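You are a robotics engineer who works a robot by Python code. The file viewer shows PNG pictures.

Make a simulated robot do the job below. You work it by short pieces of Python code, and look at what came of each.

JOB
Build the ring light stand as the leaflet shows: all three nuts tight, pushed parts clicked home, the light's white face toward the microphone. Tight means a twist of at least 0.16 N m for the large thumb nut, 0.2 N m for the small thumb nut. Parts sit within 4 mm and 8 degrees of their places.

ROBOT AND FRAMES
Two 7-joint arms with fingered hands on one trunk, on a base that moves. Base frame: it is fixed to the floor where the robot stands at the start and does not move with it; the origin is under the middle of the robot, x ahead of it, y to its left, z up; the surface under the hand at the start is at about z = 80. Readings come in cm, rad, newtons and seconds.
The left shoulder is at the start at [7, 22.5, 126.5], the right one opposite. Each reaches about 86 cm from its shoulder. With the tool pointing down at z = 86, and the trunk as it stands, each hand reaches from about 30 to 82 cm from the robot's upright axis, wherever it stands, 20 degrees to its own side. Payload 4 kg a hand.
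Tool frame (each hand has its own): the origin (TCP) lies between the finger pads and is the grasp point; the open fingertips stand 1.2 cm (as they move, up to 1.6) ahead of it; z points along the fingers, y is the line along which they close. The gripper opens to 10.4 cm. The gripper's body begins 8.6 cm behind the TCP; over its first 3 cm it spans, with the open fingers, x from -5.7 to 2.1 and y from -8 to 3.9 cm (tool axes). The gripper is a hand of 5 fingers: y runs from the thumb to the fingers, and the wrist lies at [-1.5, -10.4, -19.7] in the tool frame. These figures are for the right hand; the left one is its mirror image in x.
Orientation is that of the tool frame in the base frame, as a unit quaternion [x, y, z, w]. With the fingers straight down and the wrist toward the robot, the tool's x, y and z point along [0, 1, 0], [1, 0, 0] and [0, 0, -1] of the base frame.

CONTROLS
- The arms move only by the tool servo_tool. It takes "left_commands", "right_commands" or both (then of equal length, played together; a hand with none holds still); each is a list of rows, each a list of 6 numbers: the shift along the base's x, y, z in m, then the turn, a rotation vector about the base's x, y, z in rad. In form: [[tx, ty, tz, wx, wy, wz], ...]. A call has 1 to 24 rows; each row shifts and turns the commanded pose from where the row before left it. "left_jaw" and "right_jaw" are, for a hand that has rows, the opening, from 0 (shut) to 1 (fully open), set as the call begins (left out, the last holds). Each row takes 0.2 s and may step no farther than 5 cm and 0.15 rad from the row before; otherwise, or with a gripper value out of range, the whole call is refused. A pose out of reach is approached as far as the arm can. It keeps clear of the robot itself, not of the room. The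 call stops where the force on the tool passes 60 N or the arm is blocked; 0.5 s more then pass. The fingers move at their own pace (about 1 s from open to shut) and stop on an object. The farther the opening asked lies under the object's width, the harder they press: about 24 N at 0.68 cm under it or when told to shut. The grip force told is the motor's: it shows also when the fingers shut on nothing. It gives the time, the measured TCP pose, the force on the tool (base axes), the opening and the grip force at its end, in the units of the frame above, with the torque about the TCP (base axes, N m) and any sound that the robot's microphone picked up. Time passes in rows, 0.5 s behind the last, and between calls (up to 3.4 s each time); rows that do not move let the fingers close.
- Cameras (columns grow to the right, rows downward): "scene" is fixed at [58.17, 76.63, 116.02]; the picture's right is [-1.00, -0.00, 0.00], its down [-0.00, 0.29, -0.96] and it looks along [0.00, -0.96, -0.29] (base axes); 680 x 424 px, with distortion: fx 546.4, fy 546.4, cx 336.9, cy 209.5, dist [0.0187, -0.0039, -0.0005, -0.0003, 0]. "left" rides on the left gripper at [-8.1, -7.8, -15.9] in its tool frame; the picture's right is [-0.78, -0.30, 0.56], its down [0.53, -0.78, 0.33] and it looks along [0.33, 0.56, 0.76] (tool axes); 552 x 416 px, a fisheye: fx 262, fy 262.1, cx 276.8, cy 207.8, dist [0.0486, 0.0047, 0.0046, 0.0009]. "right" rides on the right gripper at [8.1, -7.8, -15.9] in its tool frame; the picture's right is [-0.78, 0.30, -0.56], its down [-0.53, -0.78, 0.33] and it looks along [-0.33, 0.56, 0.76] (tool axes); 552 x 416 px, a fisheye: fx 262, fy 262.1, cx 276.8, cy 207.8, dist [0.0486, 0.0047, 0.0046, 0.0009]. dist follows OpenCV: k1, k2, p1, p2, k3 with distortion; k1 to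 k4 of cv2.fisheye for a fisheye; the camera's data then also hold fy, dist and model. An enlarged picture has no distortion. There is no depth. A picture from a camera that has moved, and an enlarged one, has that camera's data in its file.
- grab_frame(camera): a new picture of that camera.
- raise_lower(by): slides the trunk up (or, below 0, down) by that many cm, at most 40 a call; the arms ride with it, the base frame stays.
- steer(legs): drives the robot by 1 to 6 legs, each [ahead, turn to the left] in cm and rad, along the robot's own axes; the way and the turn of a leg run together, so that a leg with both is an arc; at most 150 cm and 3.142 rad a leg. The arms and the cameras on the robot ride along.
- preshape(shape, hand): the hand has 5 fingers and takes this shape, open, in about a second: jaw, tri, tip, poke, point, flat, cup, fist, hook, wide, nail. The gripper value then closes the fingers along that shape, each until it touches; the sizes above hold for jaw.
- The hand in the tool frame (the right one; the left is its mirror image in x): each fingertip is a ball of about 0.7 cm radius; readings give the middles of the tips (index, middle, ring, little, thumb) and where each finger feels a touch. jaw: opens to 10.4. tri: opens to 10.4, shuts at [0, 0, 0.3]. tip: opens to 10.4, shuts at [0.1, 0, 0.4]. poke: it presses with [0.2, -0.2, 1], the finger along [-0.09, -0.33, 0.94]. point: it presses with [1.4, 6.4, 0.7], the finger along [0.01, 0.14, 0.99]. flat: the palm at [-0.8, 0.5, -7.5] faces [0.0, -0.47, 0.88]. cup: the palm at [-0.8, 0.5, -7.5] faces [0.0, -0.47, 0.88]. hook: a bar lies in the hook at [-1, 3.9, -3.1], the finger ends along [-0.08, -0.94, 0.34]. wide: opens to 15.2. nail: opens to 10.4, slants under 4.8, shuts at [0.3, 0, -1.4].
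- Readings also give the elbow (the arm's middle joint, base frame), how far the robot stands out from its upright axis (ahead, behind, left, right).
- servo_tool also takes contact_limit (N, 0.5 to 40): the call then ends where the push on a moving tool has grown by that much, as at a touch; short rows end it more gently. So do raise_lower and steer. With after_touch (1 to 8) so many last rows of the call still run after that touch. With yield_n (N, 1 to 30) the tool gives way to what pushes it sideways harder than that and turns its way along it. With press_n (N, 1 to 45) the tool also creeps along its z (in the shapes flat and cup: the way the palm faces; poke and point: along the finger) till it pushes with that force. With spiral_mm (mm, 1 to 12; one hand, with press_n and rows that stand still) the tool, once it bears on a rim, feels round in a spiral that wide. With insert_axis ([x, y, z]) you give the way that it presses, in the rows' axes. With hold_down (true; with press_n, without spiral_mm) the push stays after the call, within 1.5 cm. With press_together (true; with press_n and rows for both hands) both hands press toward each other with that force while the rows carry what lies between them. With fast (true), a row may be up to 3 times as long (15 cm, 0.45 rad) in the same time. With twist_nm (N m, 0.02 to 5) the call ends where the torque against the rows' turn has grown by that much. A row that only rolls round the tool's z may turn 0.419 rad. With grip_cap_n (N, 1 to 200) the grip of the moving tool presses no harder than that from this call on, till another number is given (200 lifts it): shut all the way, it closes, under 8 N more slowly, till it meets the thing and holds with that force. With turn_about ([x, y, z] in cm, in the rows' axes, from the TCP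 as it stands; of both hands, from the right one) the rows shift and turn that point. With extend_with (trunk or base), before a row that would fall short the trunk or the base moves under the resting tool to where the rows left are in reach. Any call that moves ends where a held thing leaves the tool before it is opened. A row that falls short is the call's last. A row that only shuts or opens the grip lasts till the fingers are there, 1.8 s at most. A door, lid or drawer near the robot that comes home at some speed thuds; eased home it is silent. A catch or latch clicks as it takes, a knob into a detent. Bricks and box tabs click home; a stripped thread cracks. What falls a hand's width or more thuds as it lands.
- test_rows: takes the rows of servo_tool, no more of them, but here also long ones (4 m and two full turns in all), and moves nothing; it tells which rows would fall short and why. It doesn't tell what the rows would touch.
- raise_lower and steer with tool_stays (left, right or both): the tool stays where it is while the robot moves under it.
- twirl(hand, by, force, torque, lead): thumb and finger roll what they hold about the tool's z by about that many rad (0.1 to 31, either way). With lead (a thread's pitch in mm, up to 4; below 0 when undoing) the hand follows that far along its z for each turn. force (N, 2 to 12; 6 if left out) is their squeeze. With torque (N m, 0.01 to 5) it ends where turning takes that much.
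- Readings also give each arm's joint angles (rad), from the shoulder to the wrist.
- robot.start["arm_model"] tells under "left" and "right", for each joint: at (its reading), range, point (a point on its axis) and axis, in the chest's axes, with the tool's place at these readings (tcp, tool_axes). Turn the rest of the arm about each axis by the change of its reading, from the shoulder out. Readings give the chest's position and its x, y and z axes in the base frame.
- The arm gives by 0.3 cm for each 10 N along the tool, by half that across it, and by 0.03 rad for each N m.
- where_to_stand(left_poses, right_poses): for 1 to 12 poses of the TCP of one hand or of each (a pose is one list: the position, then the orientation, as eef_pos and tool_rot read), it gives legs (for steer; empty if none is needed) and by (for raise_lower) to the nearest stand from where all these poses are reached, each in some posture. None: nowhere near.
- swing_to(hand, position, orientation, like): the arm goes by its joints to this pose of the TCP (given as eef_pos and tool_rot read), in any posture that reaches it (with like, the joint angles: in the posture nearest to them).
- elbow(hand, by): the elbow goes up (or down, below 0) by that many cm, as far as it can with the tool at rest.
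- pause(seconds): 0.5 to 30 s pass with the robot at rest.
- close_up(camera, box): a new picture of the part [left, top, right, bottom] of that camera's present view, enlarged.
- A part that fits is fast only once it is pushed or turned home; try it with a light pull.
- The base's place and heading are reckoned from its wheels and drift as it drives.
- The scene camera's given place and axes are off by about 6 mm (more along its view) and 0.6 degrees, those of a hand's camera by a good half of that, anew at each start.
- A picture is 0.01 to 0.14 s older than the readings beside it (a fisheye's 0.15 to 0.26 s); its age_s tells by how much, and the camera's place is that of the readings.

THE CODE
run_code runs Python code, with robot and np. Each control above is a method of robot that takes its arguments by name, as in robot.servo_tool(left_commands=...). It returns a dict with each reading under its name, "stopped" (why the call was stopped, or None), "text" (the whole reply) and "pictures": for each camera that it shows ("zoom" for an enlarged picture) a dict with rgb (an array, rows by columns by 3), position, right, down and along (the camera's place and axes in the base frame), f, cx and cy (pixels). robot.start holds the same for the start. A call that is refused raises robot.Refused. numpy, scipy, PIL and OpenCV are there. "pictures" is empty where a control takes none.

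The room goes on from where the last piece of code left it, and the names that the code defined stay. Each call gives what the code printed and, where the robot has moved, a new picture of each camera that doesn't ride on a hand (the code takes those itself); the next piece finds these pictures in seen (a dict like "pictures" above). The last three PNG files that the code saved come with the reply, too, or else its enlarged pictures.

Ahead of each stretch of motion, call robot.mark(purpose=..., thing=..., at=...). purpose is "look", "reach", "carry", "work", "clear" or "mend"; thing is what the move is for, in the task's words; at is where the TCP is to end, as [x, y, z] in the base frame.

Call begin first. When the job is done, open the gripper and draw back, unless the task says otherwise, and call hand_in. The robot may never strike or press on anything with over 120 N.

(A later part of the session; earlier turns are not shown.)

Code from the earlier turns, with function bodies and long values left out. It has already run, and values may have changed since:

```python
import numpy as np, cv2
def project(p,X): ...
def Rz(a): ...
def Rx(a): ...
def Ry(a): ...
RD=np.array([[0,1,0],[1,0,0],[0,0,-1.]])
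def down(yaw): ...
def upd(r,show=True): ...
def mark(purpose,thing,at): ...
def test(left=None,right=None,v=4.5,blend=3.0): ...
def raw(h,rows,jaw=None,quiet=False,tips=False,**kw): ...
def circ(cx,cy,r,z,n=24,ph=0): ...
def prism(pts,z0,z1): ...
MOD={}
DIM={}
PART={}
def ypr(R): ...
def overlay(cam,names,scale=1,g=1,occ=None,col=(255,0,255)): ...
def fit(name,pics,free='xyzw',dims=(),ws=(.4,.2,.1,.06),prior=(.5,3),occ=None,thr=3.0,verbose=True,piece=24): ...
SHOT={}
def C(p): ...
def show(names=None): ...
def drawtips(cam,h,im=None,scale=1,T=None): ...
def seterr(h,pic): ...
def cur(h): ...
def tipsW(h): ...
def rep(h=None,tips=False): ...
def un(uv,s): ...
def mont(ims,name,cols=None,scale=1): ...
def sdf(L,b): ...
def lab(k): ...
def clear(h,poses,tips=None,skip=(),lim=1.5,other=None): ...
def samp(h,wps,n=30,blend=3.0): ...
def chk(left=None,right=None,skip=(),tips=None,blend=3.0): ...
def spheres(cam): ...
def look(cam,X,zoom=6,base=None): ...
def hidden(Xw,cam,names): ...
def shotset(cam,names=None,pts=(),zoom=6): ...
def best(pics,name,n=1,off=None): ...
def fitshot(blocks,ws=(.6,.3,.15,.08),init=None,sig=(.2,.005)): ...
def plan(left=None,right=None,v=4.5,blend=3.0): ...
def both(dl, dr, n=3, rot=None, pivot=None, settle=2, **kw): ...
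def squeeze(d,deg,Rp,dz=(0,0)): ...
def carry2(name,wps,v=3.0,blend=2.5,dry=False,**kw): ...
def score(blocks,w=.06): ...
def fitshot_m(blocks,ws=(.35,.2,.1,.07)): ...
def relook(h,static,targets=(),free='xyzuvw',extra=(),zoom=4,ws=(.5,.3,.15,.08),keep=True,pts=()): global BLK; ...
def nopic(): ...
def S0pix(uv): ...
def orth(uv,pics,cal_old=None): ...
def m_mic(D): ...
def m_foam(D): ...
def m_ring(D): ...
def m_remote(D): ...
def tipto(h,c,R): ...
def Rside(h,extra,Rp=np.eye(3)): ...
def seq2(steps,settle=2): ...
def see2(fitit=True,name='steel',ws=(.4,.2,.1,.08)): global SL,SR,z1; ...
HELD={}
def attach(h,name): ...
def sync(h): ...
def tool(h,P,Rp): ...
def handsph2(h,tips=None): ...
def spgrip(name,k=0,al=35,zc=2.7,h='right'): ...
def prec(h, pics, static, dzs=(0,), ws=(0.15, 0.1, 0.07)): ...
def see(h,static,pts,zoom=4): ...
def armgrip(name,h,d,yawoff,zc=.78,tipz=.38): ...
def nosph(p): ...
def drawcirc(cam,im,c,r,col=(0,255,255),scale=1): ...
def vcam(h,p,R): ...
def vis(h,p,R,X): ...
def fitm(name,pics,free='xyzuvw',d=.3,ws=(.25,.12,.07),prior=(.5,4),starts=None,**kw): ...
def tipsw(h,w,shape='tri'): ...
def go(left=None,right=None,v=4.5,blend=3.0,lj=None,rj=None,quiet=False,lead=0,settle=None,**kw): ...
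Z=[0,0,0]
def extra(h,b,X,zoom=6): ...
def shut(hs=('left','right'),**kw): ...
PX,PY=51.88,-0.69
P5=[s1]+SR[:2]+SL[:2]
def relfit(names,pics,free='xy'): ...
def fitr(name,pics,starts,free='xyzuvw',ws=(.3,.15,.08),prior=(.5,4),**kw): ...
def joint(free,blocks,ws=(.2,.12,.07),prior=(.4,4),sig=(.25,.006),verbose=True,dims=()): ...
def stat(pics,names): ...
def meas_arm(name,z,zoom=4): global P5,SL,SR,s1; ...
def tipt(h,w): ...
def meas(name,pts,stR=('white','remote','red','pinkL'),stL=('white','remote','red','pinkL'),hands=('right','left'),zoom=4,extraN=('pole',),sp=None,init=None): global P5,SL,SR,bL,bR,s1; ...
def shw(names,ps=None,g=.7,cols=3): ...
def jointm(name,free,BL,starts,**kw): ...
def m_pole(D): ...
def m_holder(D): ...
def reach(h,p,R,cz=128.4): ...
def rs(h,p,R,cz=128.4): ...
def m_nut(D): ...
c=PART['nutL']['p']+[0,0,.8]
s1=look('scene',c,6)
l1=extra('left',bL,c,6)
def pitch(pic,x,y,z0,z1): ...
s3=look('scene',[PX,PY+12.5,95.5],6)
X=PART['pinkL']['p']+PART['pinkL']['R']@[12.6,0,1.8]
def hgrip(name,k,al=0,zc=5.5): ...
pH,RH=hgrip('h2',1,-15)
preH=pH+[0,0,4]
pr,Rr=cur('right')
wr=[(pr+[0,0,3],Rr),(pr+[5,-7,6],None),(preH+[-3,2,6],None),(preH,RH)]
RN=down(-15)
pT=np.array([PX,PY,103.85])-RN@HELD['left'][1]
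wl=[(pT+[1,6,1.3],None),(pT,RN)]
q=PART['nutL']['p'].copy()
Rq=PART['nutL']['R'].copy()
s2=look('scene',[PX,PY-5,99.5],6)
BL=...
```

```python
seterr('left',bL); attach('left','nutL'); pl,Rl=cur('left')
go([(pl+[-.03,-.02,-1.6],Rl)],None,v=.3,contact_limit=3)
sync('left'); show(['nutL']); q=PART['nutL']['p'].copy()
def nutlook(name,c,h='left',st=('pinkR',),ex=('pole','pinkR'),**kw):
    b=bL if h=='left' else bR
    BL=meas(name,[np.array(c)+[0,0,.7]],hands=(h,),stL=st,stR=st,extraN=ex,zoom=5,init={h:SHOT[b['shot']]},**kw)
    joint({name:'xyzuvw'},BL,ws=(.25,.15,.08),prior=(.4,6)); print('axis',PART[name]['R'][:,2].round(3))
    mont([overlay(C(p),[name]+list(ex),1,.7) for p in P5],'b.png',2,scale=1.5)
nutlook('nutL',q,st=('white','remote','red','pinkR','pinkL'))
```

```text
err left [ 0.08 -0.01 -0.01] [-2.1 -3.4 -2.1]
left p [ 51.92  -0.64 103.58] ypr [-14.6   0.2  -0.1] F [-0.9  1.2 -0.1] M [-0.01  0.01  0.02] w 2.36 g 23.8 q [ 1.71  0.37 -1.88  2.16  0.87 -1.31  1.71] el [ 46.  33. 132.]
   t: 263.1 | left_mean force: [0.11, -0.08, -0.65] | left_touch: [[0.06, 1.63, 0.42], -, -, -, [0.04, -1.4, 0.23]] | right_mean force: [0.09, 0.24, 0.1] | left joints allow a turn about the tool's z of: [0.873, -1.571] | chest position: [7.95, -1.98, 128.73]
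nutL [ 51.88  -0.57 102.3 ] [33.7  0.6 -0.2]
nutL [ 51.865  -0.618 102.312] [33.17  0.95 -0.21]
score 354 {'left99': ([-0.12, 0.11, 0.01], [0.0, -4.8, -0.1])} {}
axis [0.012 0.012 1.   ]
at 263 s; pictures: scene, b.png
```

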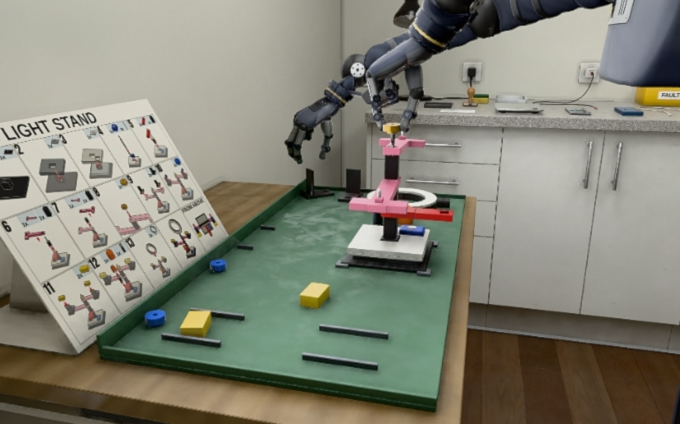

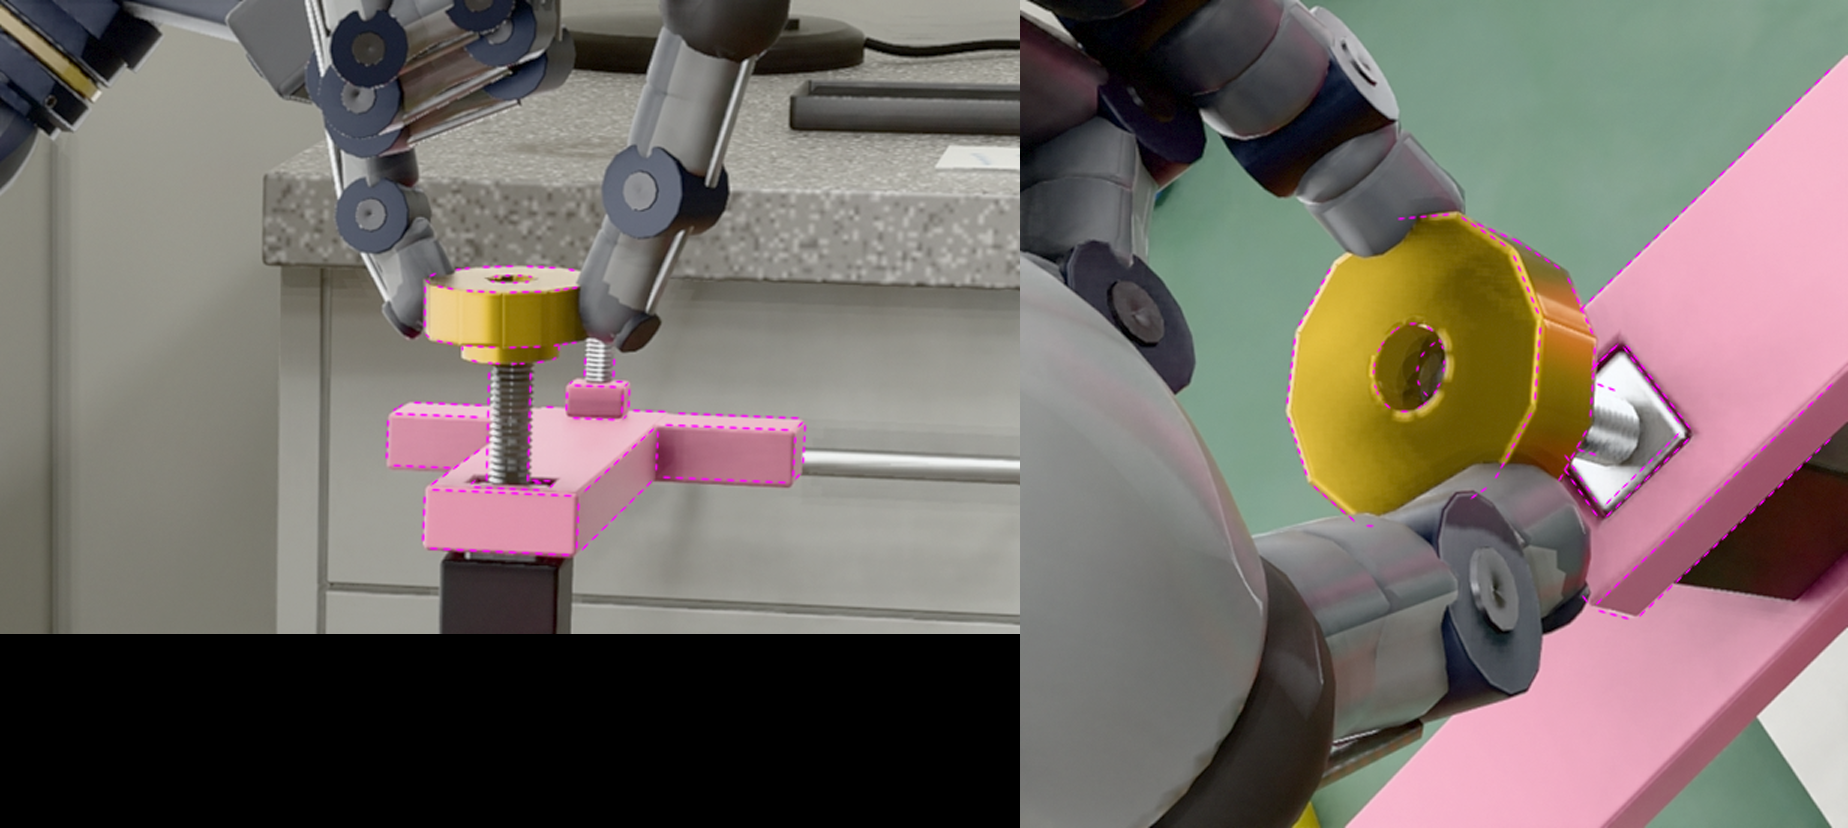

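```python
seterr('left',bL); attach('left','nutL'); pl,Rl=cur('left')
go([(pl+[0,0,-2.6],Rl)],None,v=.35,contact_limit=3)
sync('left'); show(['nutL']); q=PART['nutL']['p'].copy()
nutlook('nutL',q,st=('white','remote','red','pinkR','pinkL'))
```

```text
err left [-0.04  0.11  0.05] [ 0.  -4.8 -0.1]
left p [ 51.69  -0.62 101.79] ypr [-14.5   0.1  -0. ] F [ 1.1 -0.4  0.7] M [-0.02 -0.07  0.04] w 2.38 g 23.8 q [ 1.68  0.36 -1.92  2.15  0.82 -1.29  1.73] el [ 46.  33. 131.]
   t: 265.2 | left_touch: [[-0.06, 1.6, 0.34], -, -, -, [-0.03, -1.39, 0.31]] | left joints allow a turn about the tool's z of: [0.873, -1.571] | chest position: [7.77, -1.94, 128.5] | stopped in row 8 (left hand): the force on the tool changed by as much as was asked; the commanded pose now lies on the row's line, as far along as the tool got
nutL [ 51.77  -0.72 100.46] [33.2  0.9 -0.3]
nutL [ 51.841  -0.64  100.399] [33.12 -0.59 -0.12]
score 332 {'left100': ([-0.1, 0.01, -0.04], [0.0, -4.5, -2.2])} {}
axis [-0.01  -0.004  1.   ]
at 265 s; pictures: scene, b.png
```

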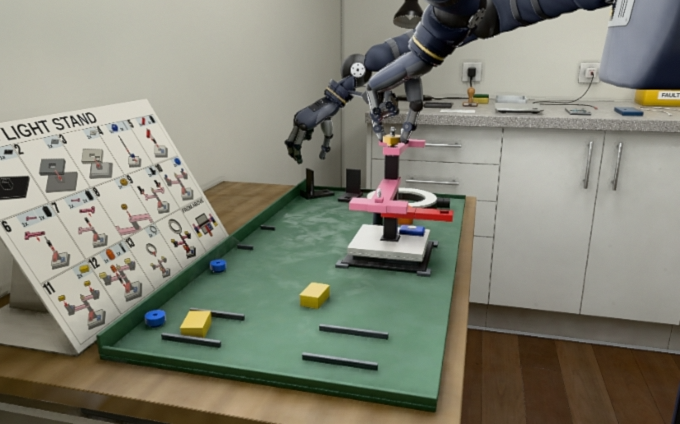

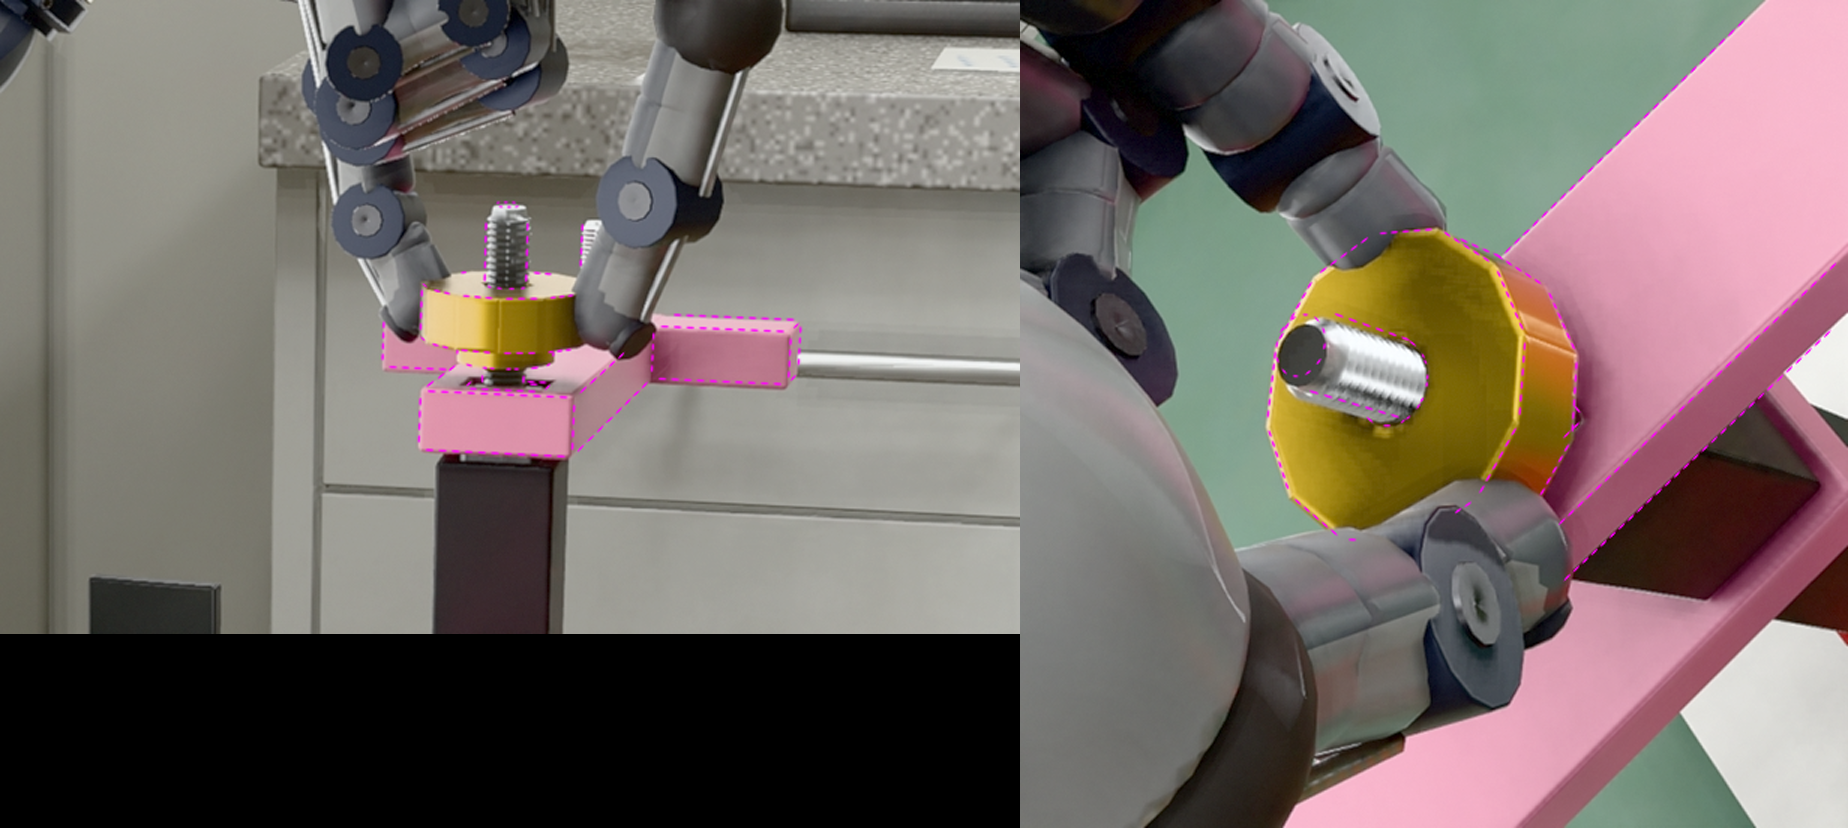

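```python
seterr('left',bL); attach('left','nutL')
mark('work','large thumb nut',cur('left')[0]-[0,0,.55])
upd(robot.twirl(hand='left',by=12.5,force=8,torque=0.24,lead=1.25)); rep('left',True)
del HELD['left']; PART['nutL']['p'][2]-=.15
def nutlook2(name,h='left',st=('pinkR',),ex=('pole','pinkR'),dzs=(0,),**kw):
    b=bL if h=='left' else bR; q=PART[name]['p'].copy()
    BL=meas(name,[q+[0,0,.7]],hands=(h,),stL=st,stR=st,extraN=ex,zoom=5,init={h:SHOT[b['shot']]},**kw)
    jointm(name,'xyzw',BL,[(q+[0,0,dz],Rz(a)) for a in (0,15) for dz in dzs],ws=(.25,.15,.08),prior=(.4,15))
    mont([overlay(C(p),[name]+list(ex),1,.7) for p in P5],'b.png',2,scale=1.5)
nutlook2('nutL',st=('white','remote','red','pinkR','pinkL'))
```

```text
err left [-0.02 -0.01  0.01] [ 0.  -4.5 -2.2]
left p [ 51.77  -0.69 101.44] ypr [-14.6   0.2   0. ] F [-0.2  0.1  0.1] M [0.01 0.02 0.01] w 3.54 g 0.2 q [ 1.68  0.36 -1.92  2.15  0.82 -1.29  1.73] el [ 46.  32. 131.]
  tips [[0.02, 2.3, 0.36], [0.83, -0.28, -5.04], [2.51, -0.54, -5.82], [3.58, -0.68, -6.46], [0.07, -2.33, 0.17]]
   t: 307.1 | chest position: [7.78, -1.95, 128.51] | fingers rolled: 12.514 | strokes: 21
312 [ 51.85  -0.62 100.07] [9.8 0.  0. ]
311 [ 51.83  -0.64 100.07] [0.5 0.  0. ]
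{'left101': ([0.16, -0.02, -0.09], [-1.6, -1.7, 0.6])}
at 307 s; pictures: scene, b.png
```

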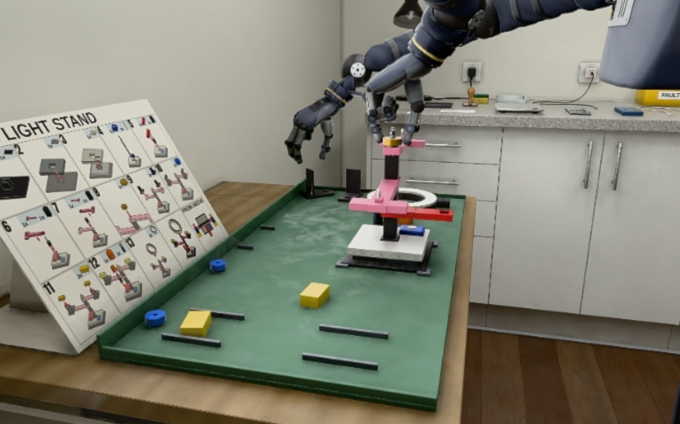

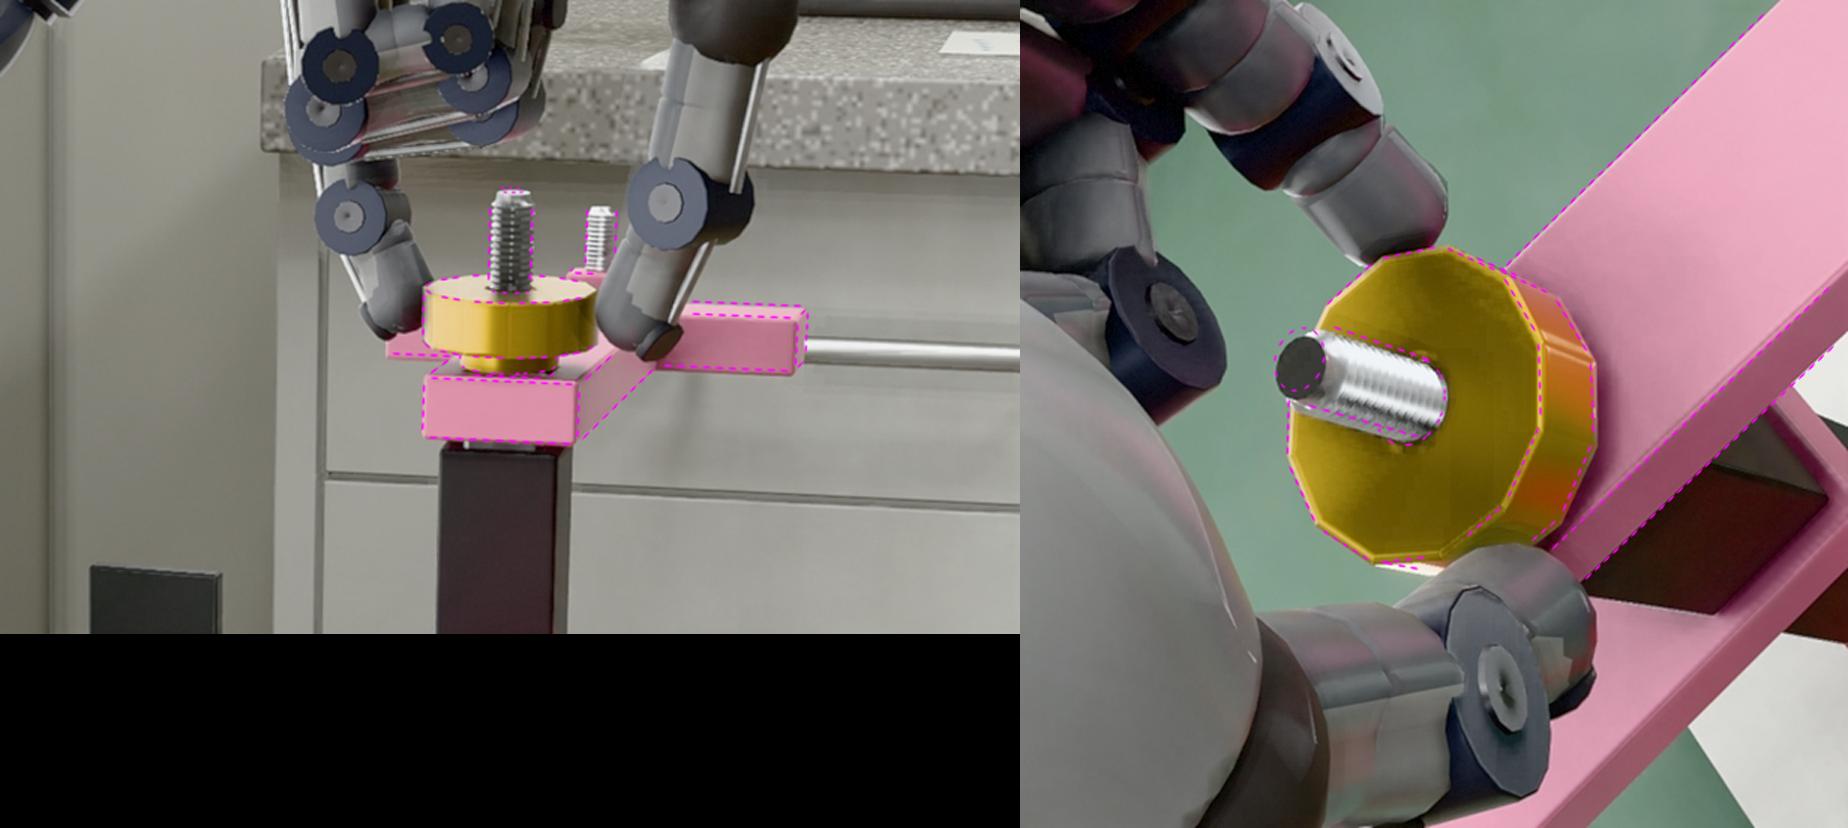

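```python
upd(robot.twirl(hand='left',by=18,force=8,torque=0.24,lead=1.25)); rep('left',True)
nutlook2('nutL',st=('white','remote','red'),ex=('pole',),dzs=(0,-.2))
```

```text
left p [ 51.7   -0.71 101.32] ypr [-14.6   0.2  -0.2] F [-0.8 -0.7  0.9] M [-0.    0.01  0.  ] w 3.42 g 0.0 q [ 1.67  0.36 -1.92  2.15  0.81 -1.28  1.73] el [ 46.  33. 131.]
  tips [[-0.28, 2.51, 0.45], [0.9, -0.27, -5.08], [2.51, -0.54, -5.82], [3.58, -0.68, -6.46], [0.31, -2.58, 0.3]]
   t: 368.5 | left_mean force: [0.11, -0.07, 0.37] | right_mean force: [-0.01, 0.07, -0.01] | chest position: [7.78, -1.97, 128.51] | fingers rolled: 17.89 | strokes: 30
182 [51.91 -0.68 99.91] [21.4  0.   0. ]
182 [51.91 -0.68 99.9 ] [21.2  0.   0. ]
182 [51.91 -0.68 99.9 ] [-8.2  0.   0. ]
182 [51.9  -0.68 99.91] [-7.8  0.   0. ]
{'left102': ([0.15, -0.03, -0.12], [0.3, 2.9, -2.9])}
at 369 s; pictures: scene, b.png
```

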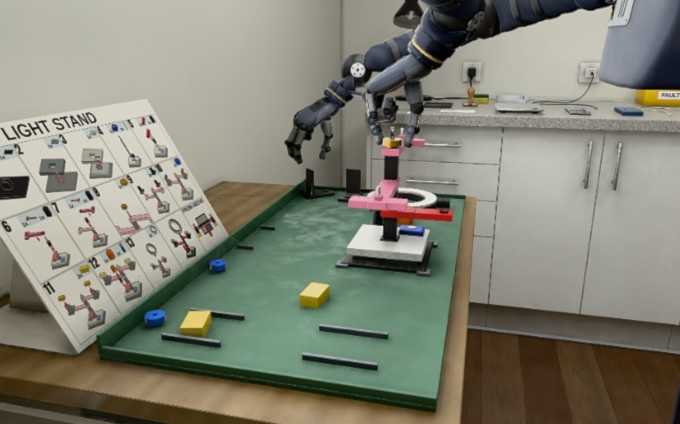

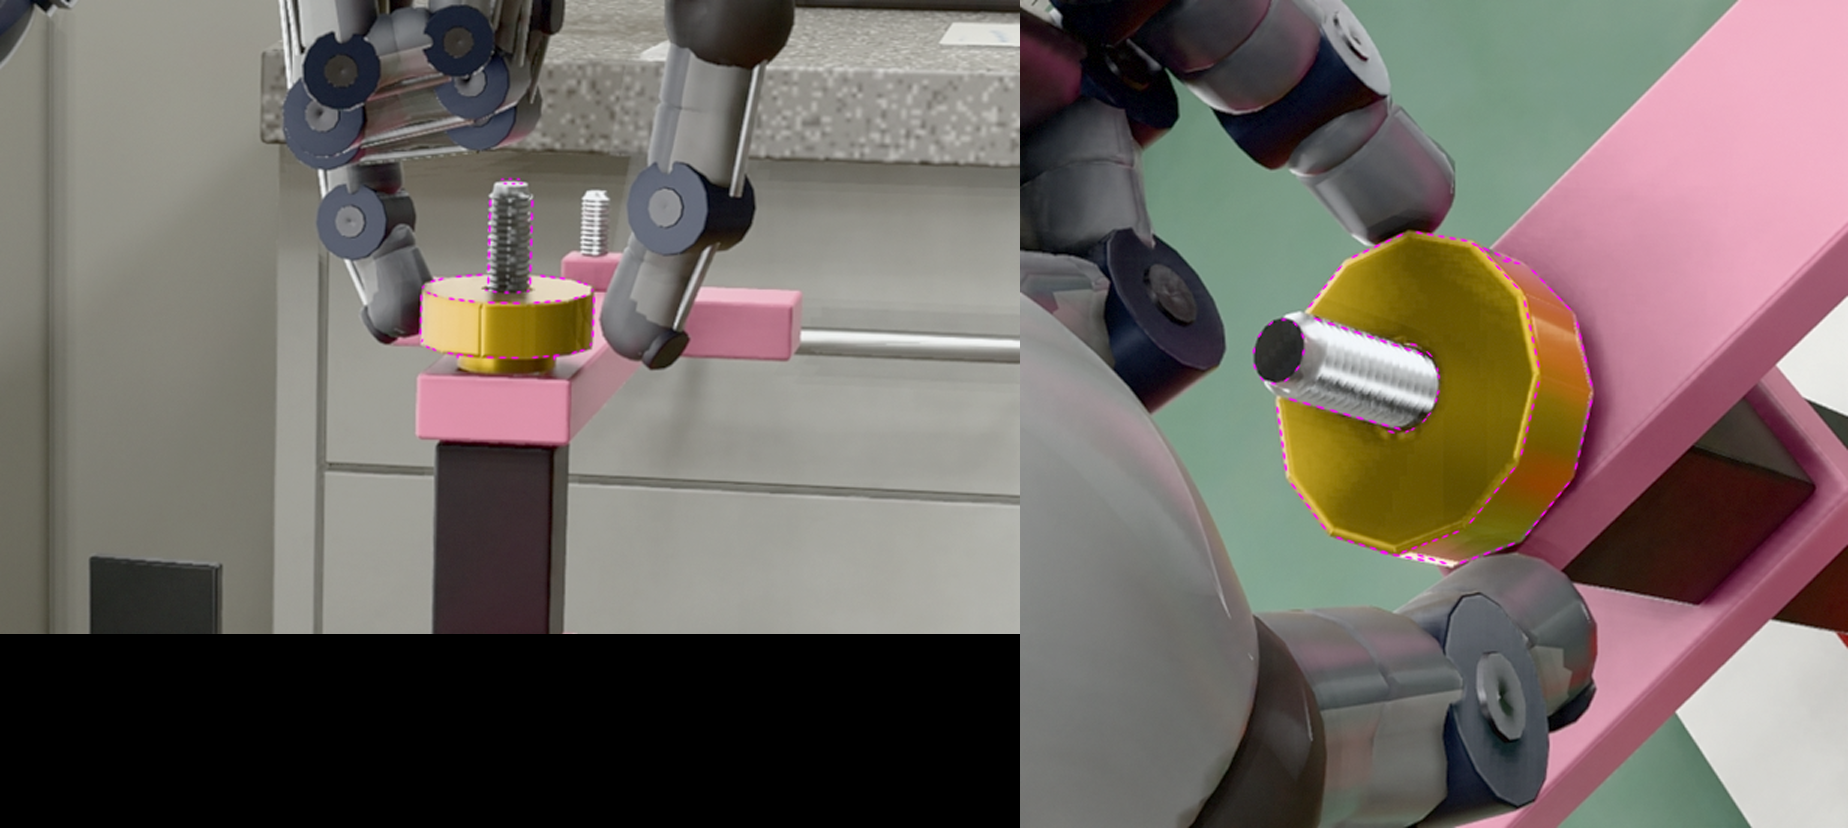

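```python
seterr('left',bL); pl,Rl=cur('left'); print(pl-PART['nutL']['p'])
yaw0=ypr(PART['nutL']['R'])[0]
shut(['left'])
c=PART['nutL']['p']-cur('left')[0]; c[2]=0
raw('left',[[0,0,0,0,0,-.05]]*15+[Z,Z],twist_nm=.25,turn_about=c,tips=True)
nutlook2('nutL',st=('white','remote','red'),ex=('pole',))
```

```text
err left [ 0.12 -0.06 -0.15] [ 0.3  2.9 -2.9]
[-0.061 -0.077  1.254]
left p [ 51.79  -1.   101.  ] ypr [-15.2   0.8  -0.3] F [-0.5 -4.4 -0.1] M [-0.02  0.01 -0.1 ] w 2.39 g 24.2 q [ 1.67  0.36 -1.92  2.15  0.81 -1.28  1.73] el [ 46.  32. 131.]
  tips [[-0.14, 1.78, 0.39], [0.9, -0.25, -5.4], [2.53, -0.73, -6.14], [3.64, -0.66, -6.69], [0.07, -1.82, 0.14]]
   t: 369.8 | left_mean force: [-0.36, -1.32, -0.02] | left_touch: [[0.04, 1.45, 0.29], -, -, -, [0.22, -1.43, 0.16]] | right_mean force: [-0.16, 0.05, -0.03] | left joints allow a turn about the tool's z of: [0.873, -1.571] | chest position: [7.92, -2.06, 128.4]
left p [ 50.81  -0.95 101.23] ypr [-58.1   0.8  -0.9] F [-8.6 -1.7 -0.2] M [ 0.02 -0.01  0.01] w 0.01 g 24.3 q [ 1.77  0.5  -2.06  2.09  1.01 -0.64  0.88] el [ 44.  37. 134.]
  tips [[-0.32, -0.26, 0.14], [0.83, -0.29, -5.03], [2.52, -0.71, -5.88], [3.53, -0.76, -6.54], [0.27, -0.83, 0.28]]
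   t: 375.1 | left_mean force: [-9.03, 0.78, 1.61] | right_mean force: [0.05, 0.22, -0.31] | left joints allow a turn about the tool's z of: [0.175, -2.269] | chest position: [7.81, -1.86, 129.11] | stopped in row 17 (left hand): the held thing left the tool; the commanded pose is now the measured one
117 [51.77 -0.61 99.99] [15.5  0.   0. ]
116 [51.83 -0.64 99.99] [-0.8  0.   0. ]
{'left103': ([0.12, 0.27, -0.13], [-8.2, 4.6, -15.0])}
at 375 s; pictures: scene, b.png
```

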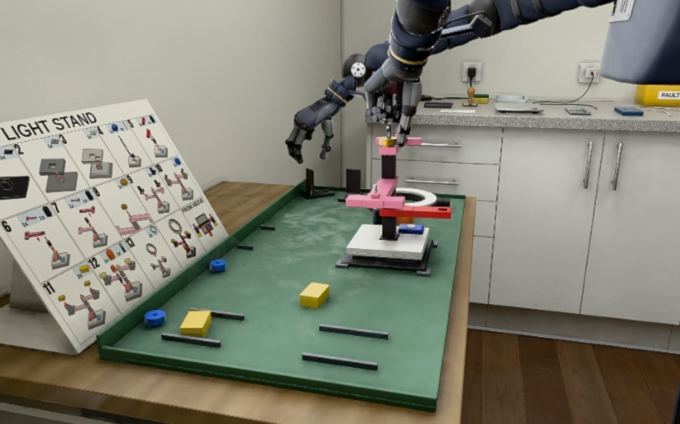

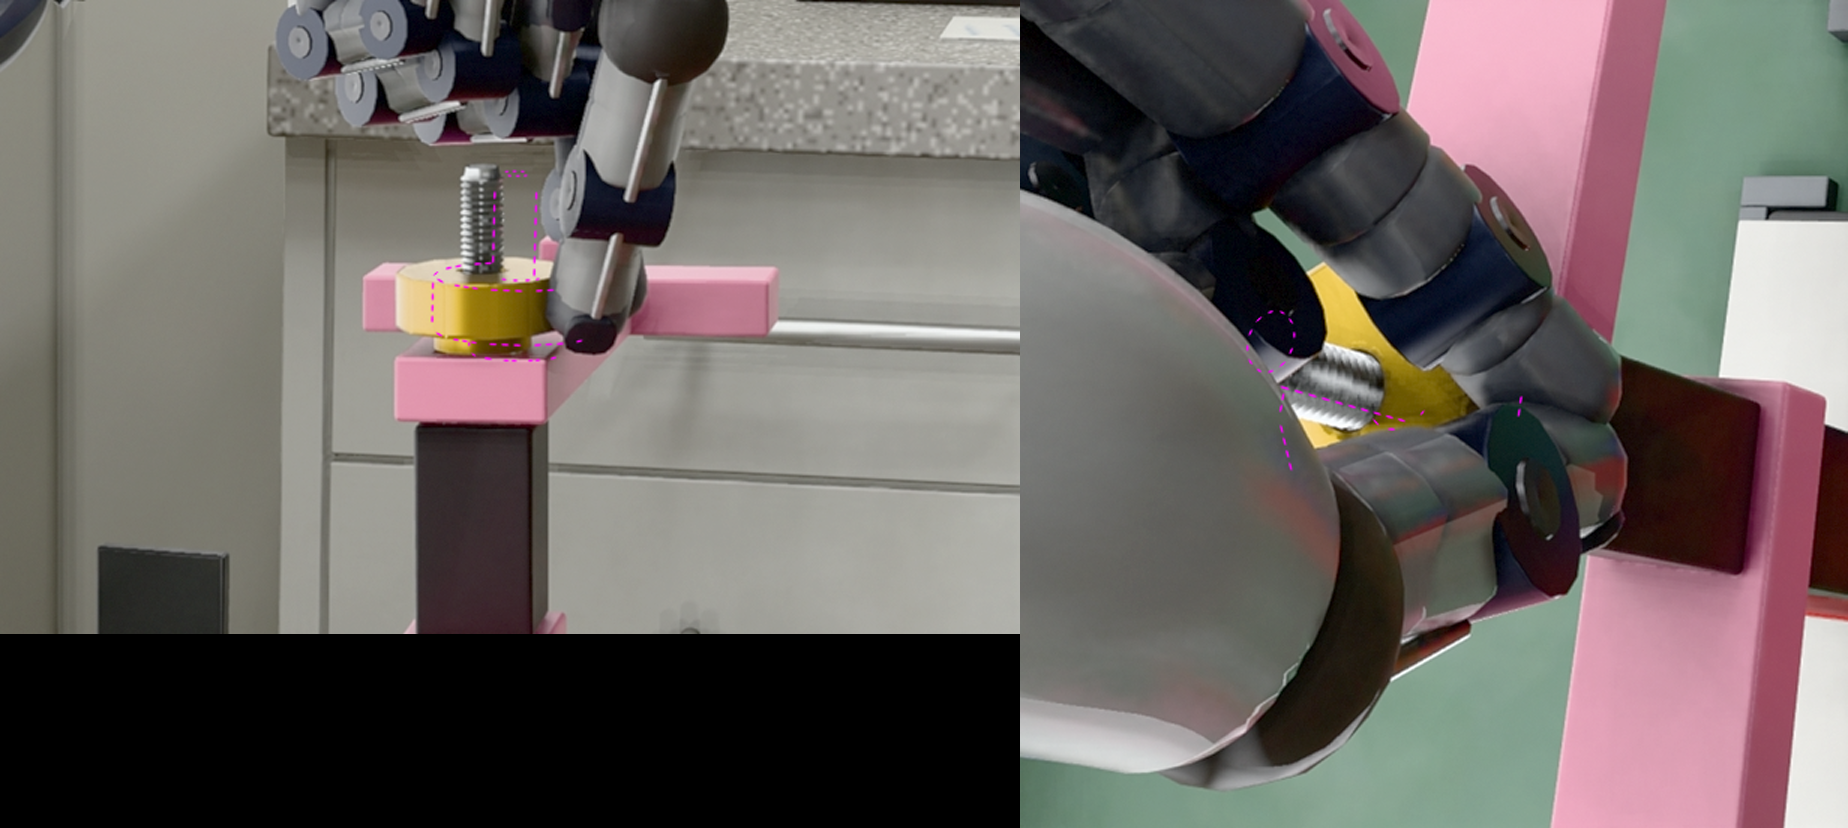

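```python
mark('mend','large thumb nut',cur('left')[0]+[-1.4,0,0])
raw('left',[[-.12,0,0]]*12+[Z,Z],tips=True)
s1=look('scene',[PX,PY,100],6); s2=look('scene',[PX,PY,83],4)
mont([overlay(C(s1),['nutL','pole'],1,.7),overlay(C(s2),['base','white','remote','sp3'],1,.7)],'b.png',2,scale=1.4)
```

```text
left p [ 49.71  -0.32 100.93] ypr [-57.8   0.9  -0.7] F [-2.4  6.4 -1.8] M [0.01 0.08 0.06] w 0.01 g 23.6 q [ 1.76  0.52 -2.05  2.14  0.97 -0.68  0.93] el [ 44.  37. 134.]
  tips [[-0.54, -1.59, -0.43], [0.86, -0.19, -5.95], [2.51, -0.4, -6.61], [3.63, -0.61, -7.06], [0.61, 0.0, -0.1]]
   t: 378.1 | left_mean force: [-0.61, 6.79, -1.58] | left_touch: [-, -, -, -, [0.62, -0.28, -0.34]] | right_mean force: [-0.26, 0.14, -0.13] | left joints allow a turn about the tool's z of: [0.175, -2.269] | chest position: [7.88, -1.83, 129.04]
at 378 s; pictures: scene, b.png
```

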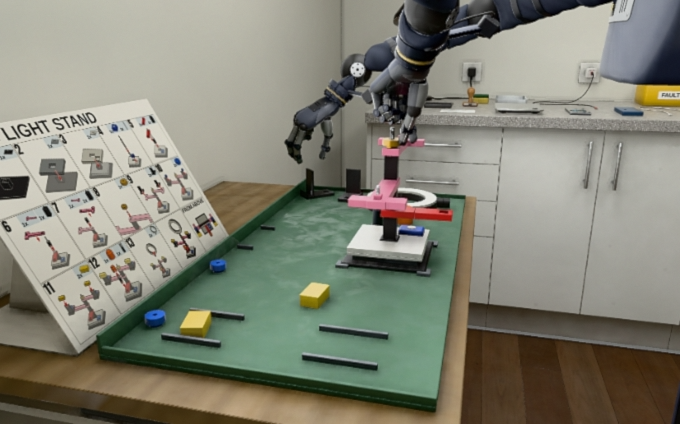

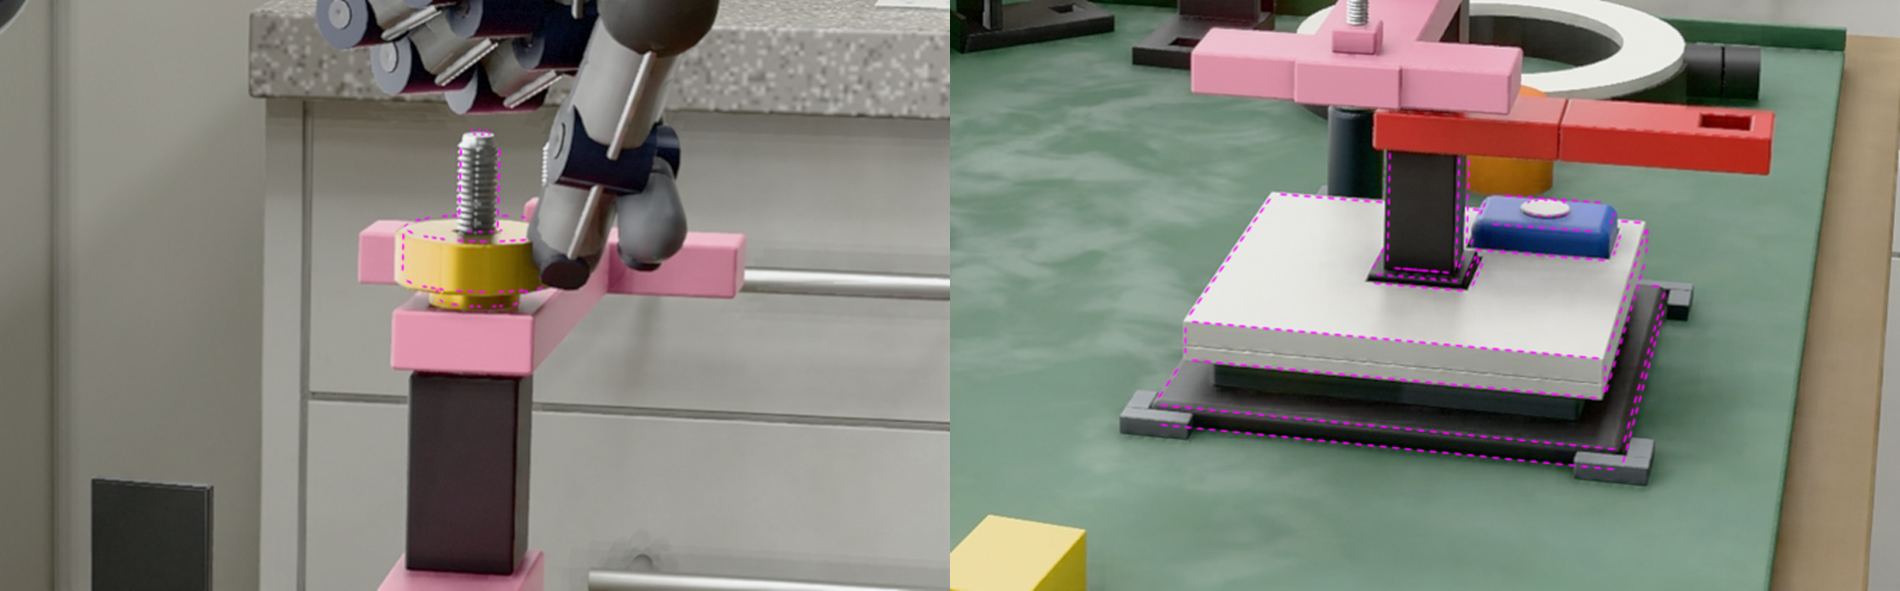

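```python
pl,Rl=cur('left')
go([(pl+[-.9,.5,.1],Rl),(pl+[-1.0,.5,1.2],Rl),(np.array([50.0,-.2,104.6]),down(-45))],None,v=1.0,blend=.4)
rep('left',True)
s1=look('scene',[PX,PY,100.6],6); s1b=look('scene',[PX,PY,100.6],12)
mont([s1,s1b],'b.png',2,scale=1.4)
```

```text
left p [ 50.03  -0.53 104.92] ypr [-45.3  -0.1  -0.2] F [-0.3 -0.2  0.3] M [ 0.    0.   -0.01] w 0.01 g 24.3 q [ 1.8   0.51 -1.96  2.21  0.94 -0.88  1.19] el [ 44.  37. 135.]
   t: 381.4 | left_mean force: [0.02, -0.06, 0.04] | right_mean force: [-0.05, 0.0, -0.01] | left joints allow a turn about the tool's z of: [0.349, -2.094] | chest position: [7.84, -1.81, 128.98]
left p [ 50.03  -0.53 104.92] ypr [-45.3  -0.1  -0.2] F [-0.3 -0.2  0.3] M [ 0.    0.   -0.01] w 0.01 g 24.3 q [ 1.8   0.51 -1.96  2.21  0.94 -0.88  1.19] el [ 44.  37. 135.]
  tips [[-0.44, -1.44, -0.38], [0.86, -0.19, -5.95], [2.51, -0.4, -6.61], [3.63, -0.61, -7.06], [0.62, 0.5, -0.31]]
   t: 381.4 | left_mean force: [0.02, -0.06, 0.04] | right_mean force: [-0.05, 0.0, -0.01] | left joints allow a turn about the tool's z of: [0.349, -2.094] | chest position: [7.84, -1.81, 128.98]
at 381 s; pictures: scene, b.png
```

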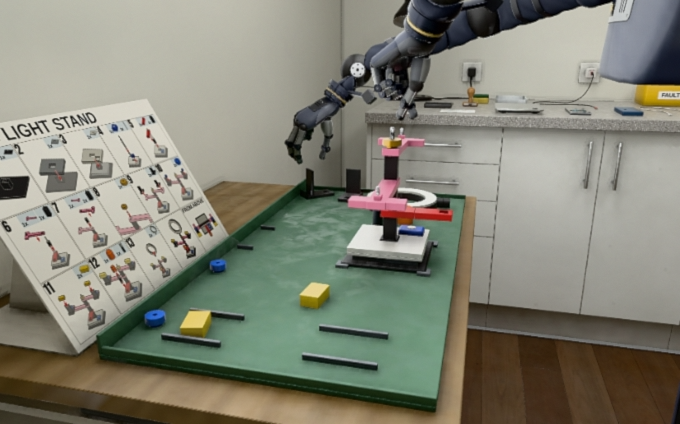

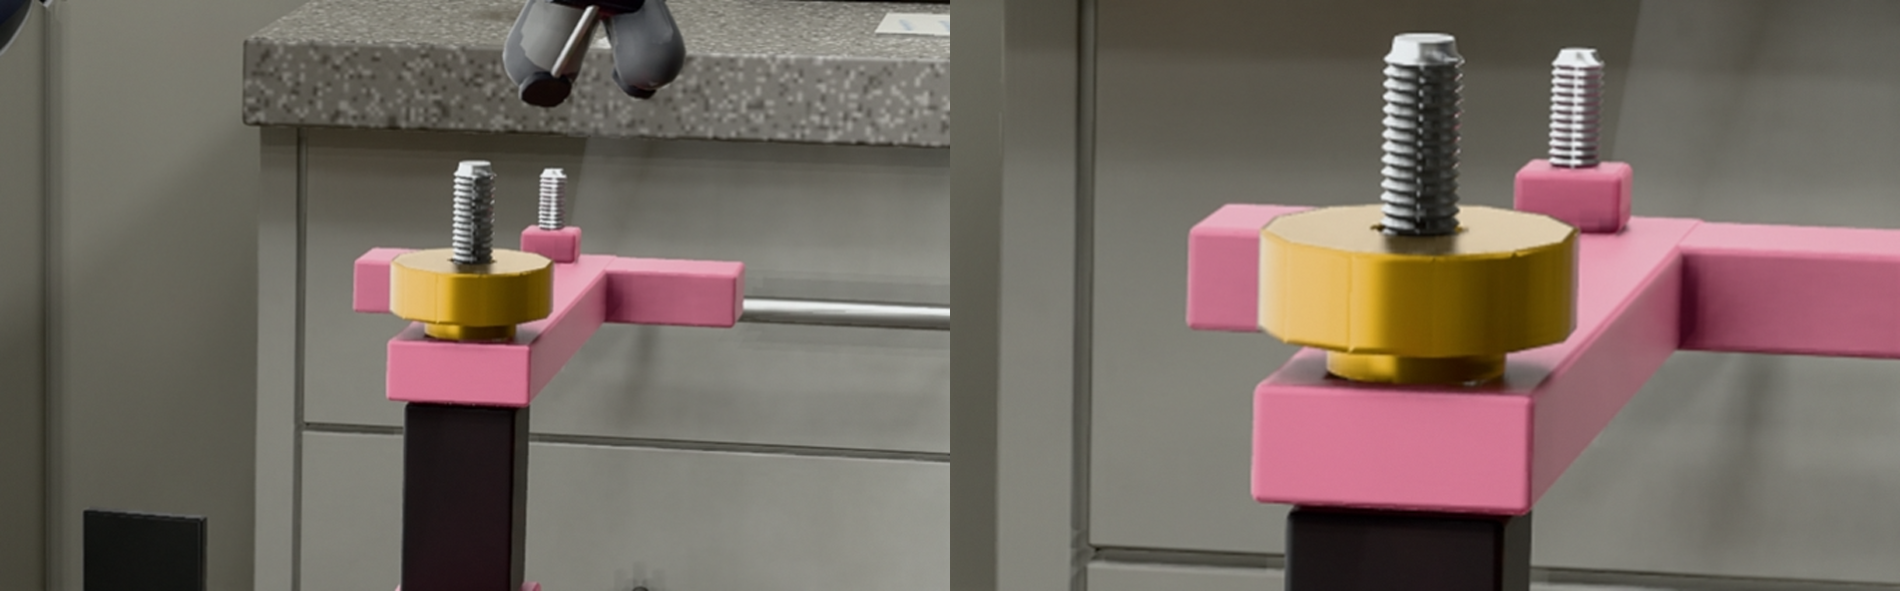

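```python
upd(robot.preshape(shape='tri',hand='left'))
PART['nutL']['p']=np.array([51.9,-.68,99.88]); PART['pinkR']['p']=np.array([51.88,-.69,98.68]); PART['pinkR']['R']=Rz(-90.3)
PART['pinkL']['p']=np.array([51.88,-.69,93.47]); PART['pinkL']['R']=Rz(90)
RN=down(10); pN=PART['nutL']['p']+[0,0,.92+.38]
wl=[(pN+[0,0,2.8],down(0)),(pN+[0,0,1.2],RN),(pN,RN)]
clear('left',samp('left',wl),tipsw('left',4.4)); test(wl)
mark('reach','large thumb nut',pN)
go(wl,None,v=3,blend=1,lj=4.4/10.4)
BL=meas('nutL',[PART['nutL']['p']+[0,0,.7]],hands=('left',),stL=('white','remote','red','pinkR','pinkL'),extraN=('pole','pinkR'),zoom=5,init={'left':np.array([.05,0,-.05,0,-.002,0])})
s2=look('scene',[PX,PY-6,99.5],6); s3=look('scene',[PX,PY+12,94.5],6)
joint({'nutL':'xyzw','pinkR':'xyzuvw','pinkL':'xzuvw'},BL+[(s2,'pinkR'),(s3,'pinkL')],ws=(.3,.2,.12,.07),prior=(.3,8)); seterr('left',bL)
print('tcp-nut',cur('left')[0]-PART['nutL']['p'],(tipsW('left')-PART['nutL']['p'])@RN)
mont([drawtips(C(p),'left',overlay(C(p),['nutL','pole','pinkR'],1,.7)) for p in P5],'b.png',2,scale=1.5)
```

```text
clear left {'pinkR': (0.96, 'middle8', 29), 'pole': (1.02, 'middle8', 4), 'nutL': (0.67, 'thumb8', 29)}
12 rows: every row is in reach
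left fingertips at the last pose, as now bent (base frame): [[55.9, -13.8, 101.0], [56.1, -12.1, 100.9], [49.6, -10.1, 106.9], [49.5, -9.0, 107.5], [44.3, -12.3, 101.1]]
left p [ 51.89  -0.85 101.23] ypr [10.  -0.2  0.4] F [ 0.2  0.6 -0.6] M [0.   0.   0.04] w 4.26 g 0.0 q [ 1.65  0.2  -1.91  2.07  0.91 -1.59  2.12] el [ 47.  28. 131.]
   t: 386.3 | left_mean force: [-0.15, -0.26, -0.23] | right_mean force: [-0.25, 0.17, 0.13] | left joints allow a turn about the tool's z of: [1.396, -1.222] | chest position: [7.97, -1.84, 128.74]
nutL [51.921 -0.657 99.902] [13.21  0.    0.  ]
pinkR [51.959 -0.66  98.723] [-89.93   1.28   0.11]
pinkL [51.935 -0.69  93.457] [90.2   0.73  0.42]
score 331 {'left104': ([-0.04, -0.05, -0.0], [-0.6, 1.5, -4.0])} {}
err left [-0.02 -0.08 -0.01] [-0.6  1.5 -4. ]
tcp-nut [-0.179 -0.22   1.463] [[-1.087  2.736 -1.03 ]
 [ 0.673  2.658 -1.069]
 [ 2.306 -0.933 -6.934]
 [ 3.442 -1.044 -7.64 ]
 [-0.21  -3.293 -1.141]]
at 386 s; pictures: scene, b.png
```

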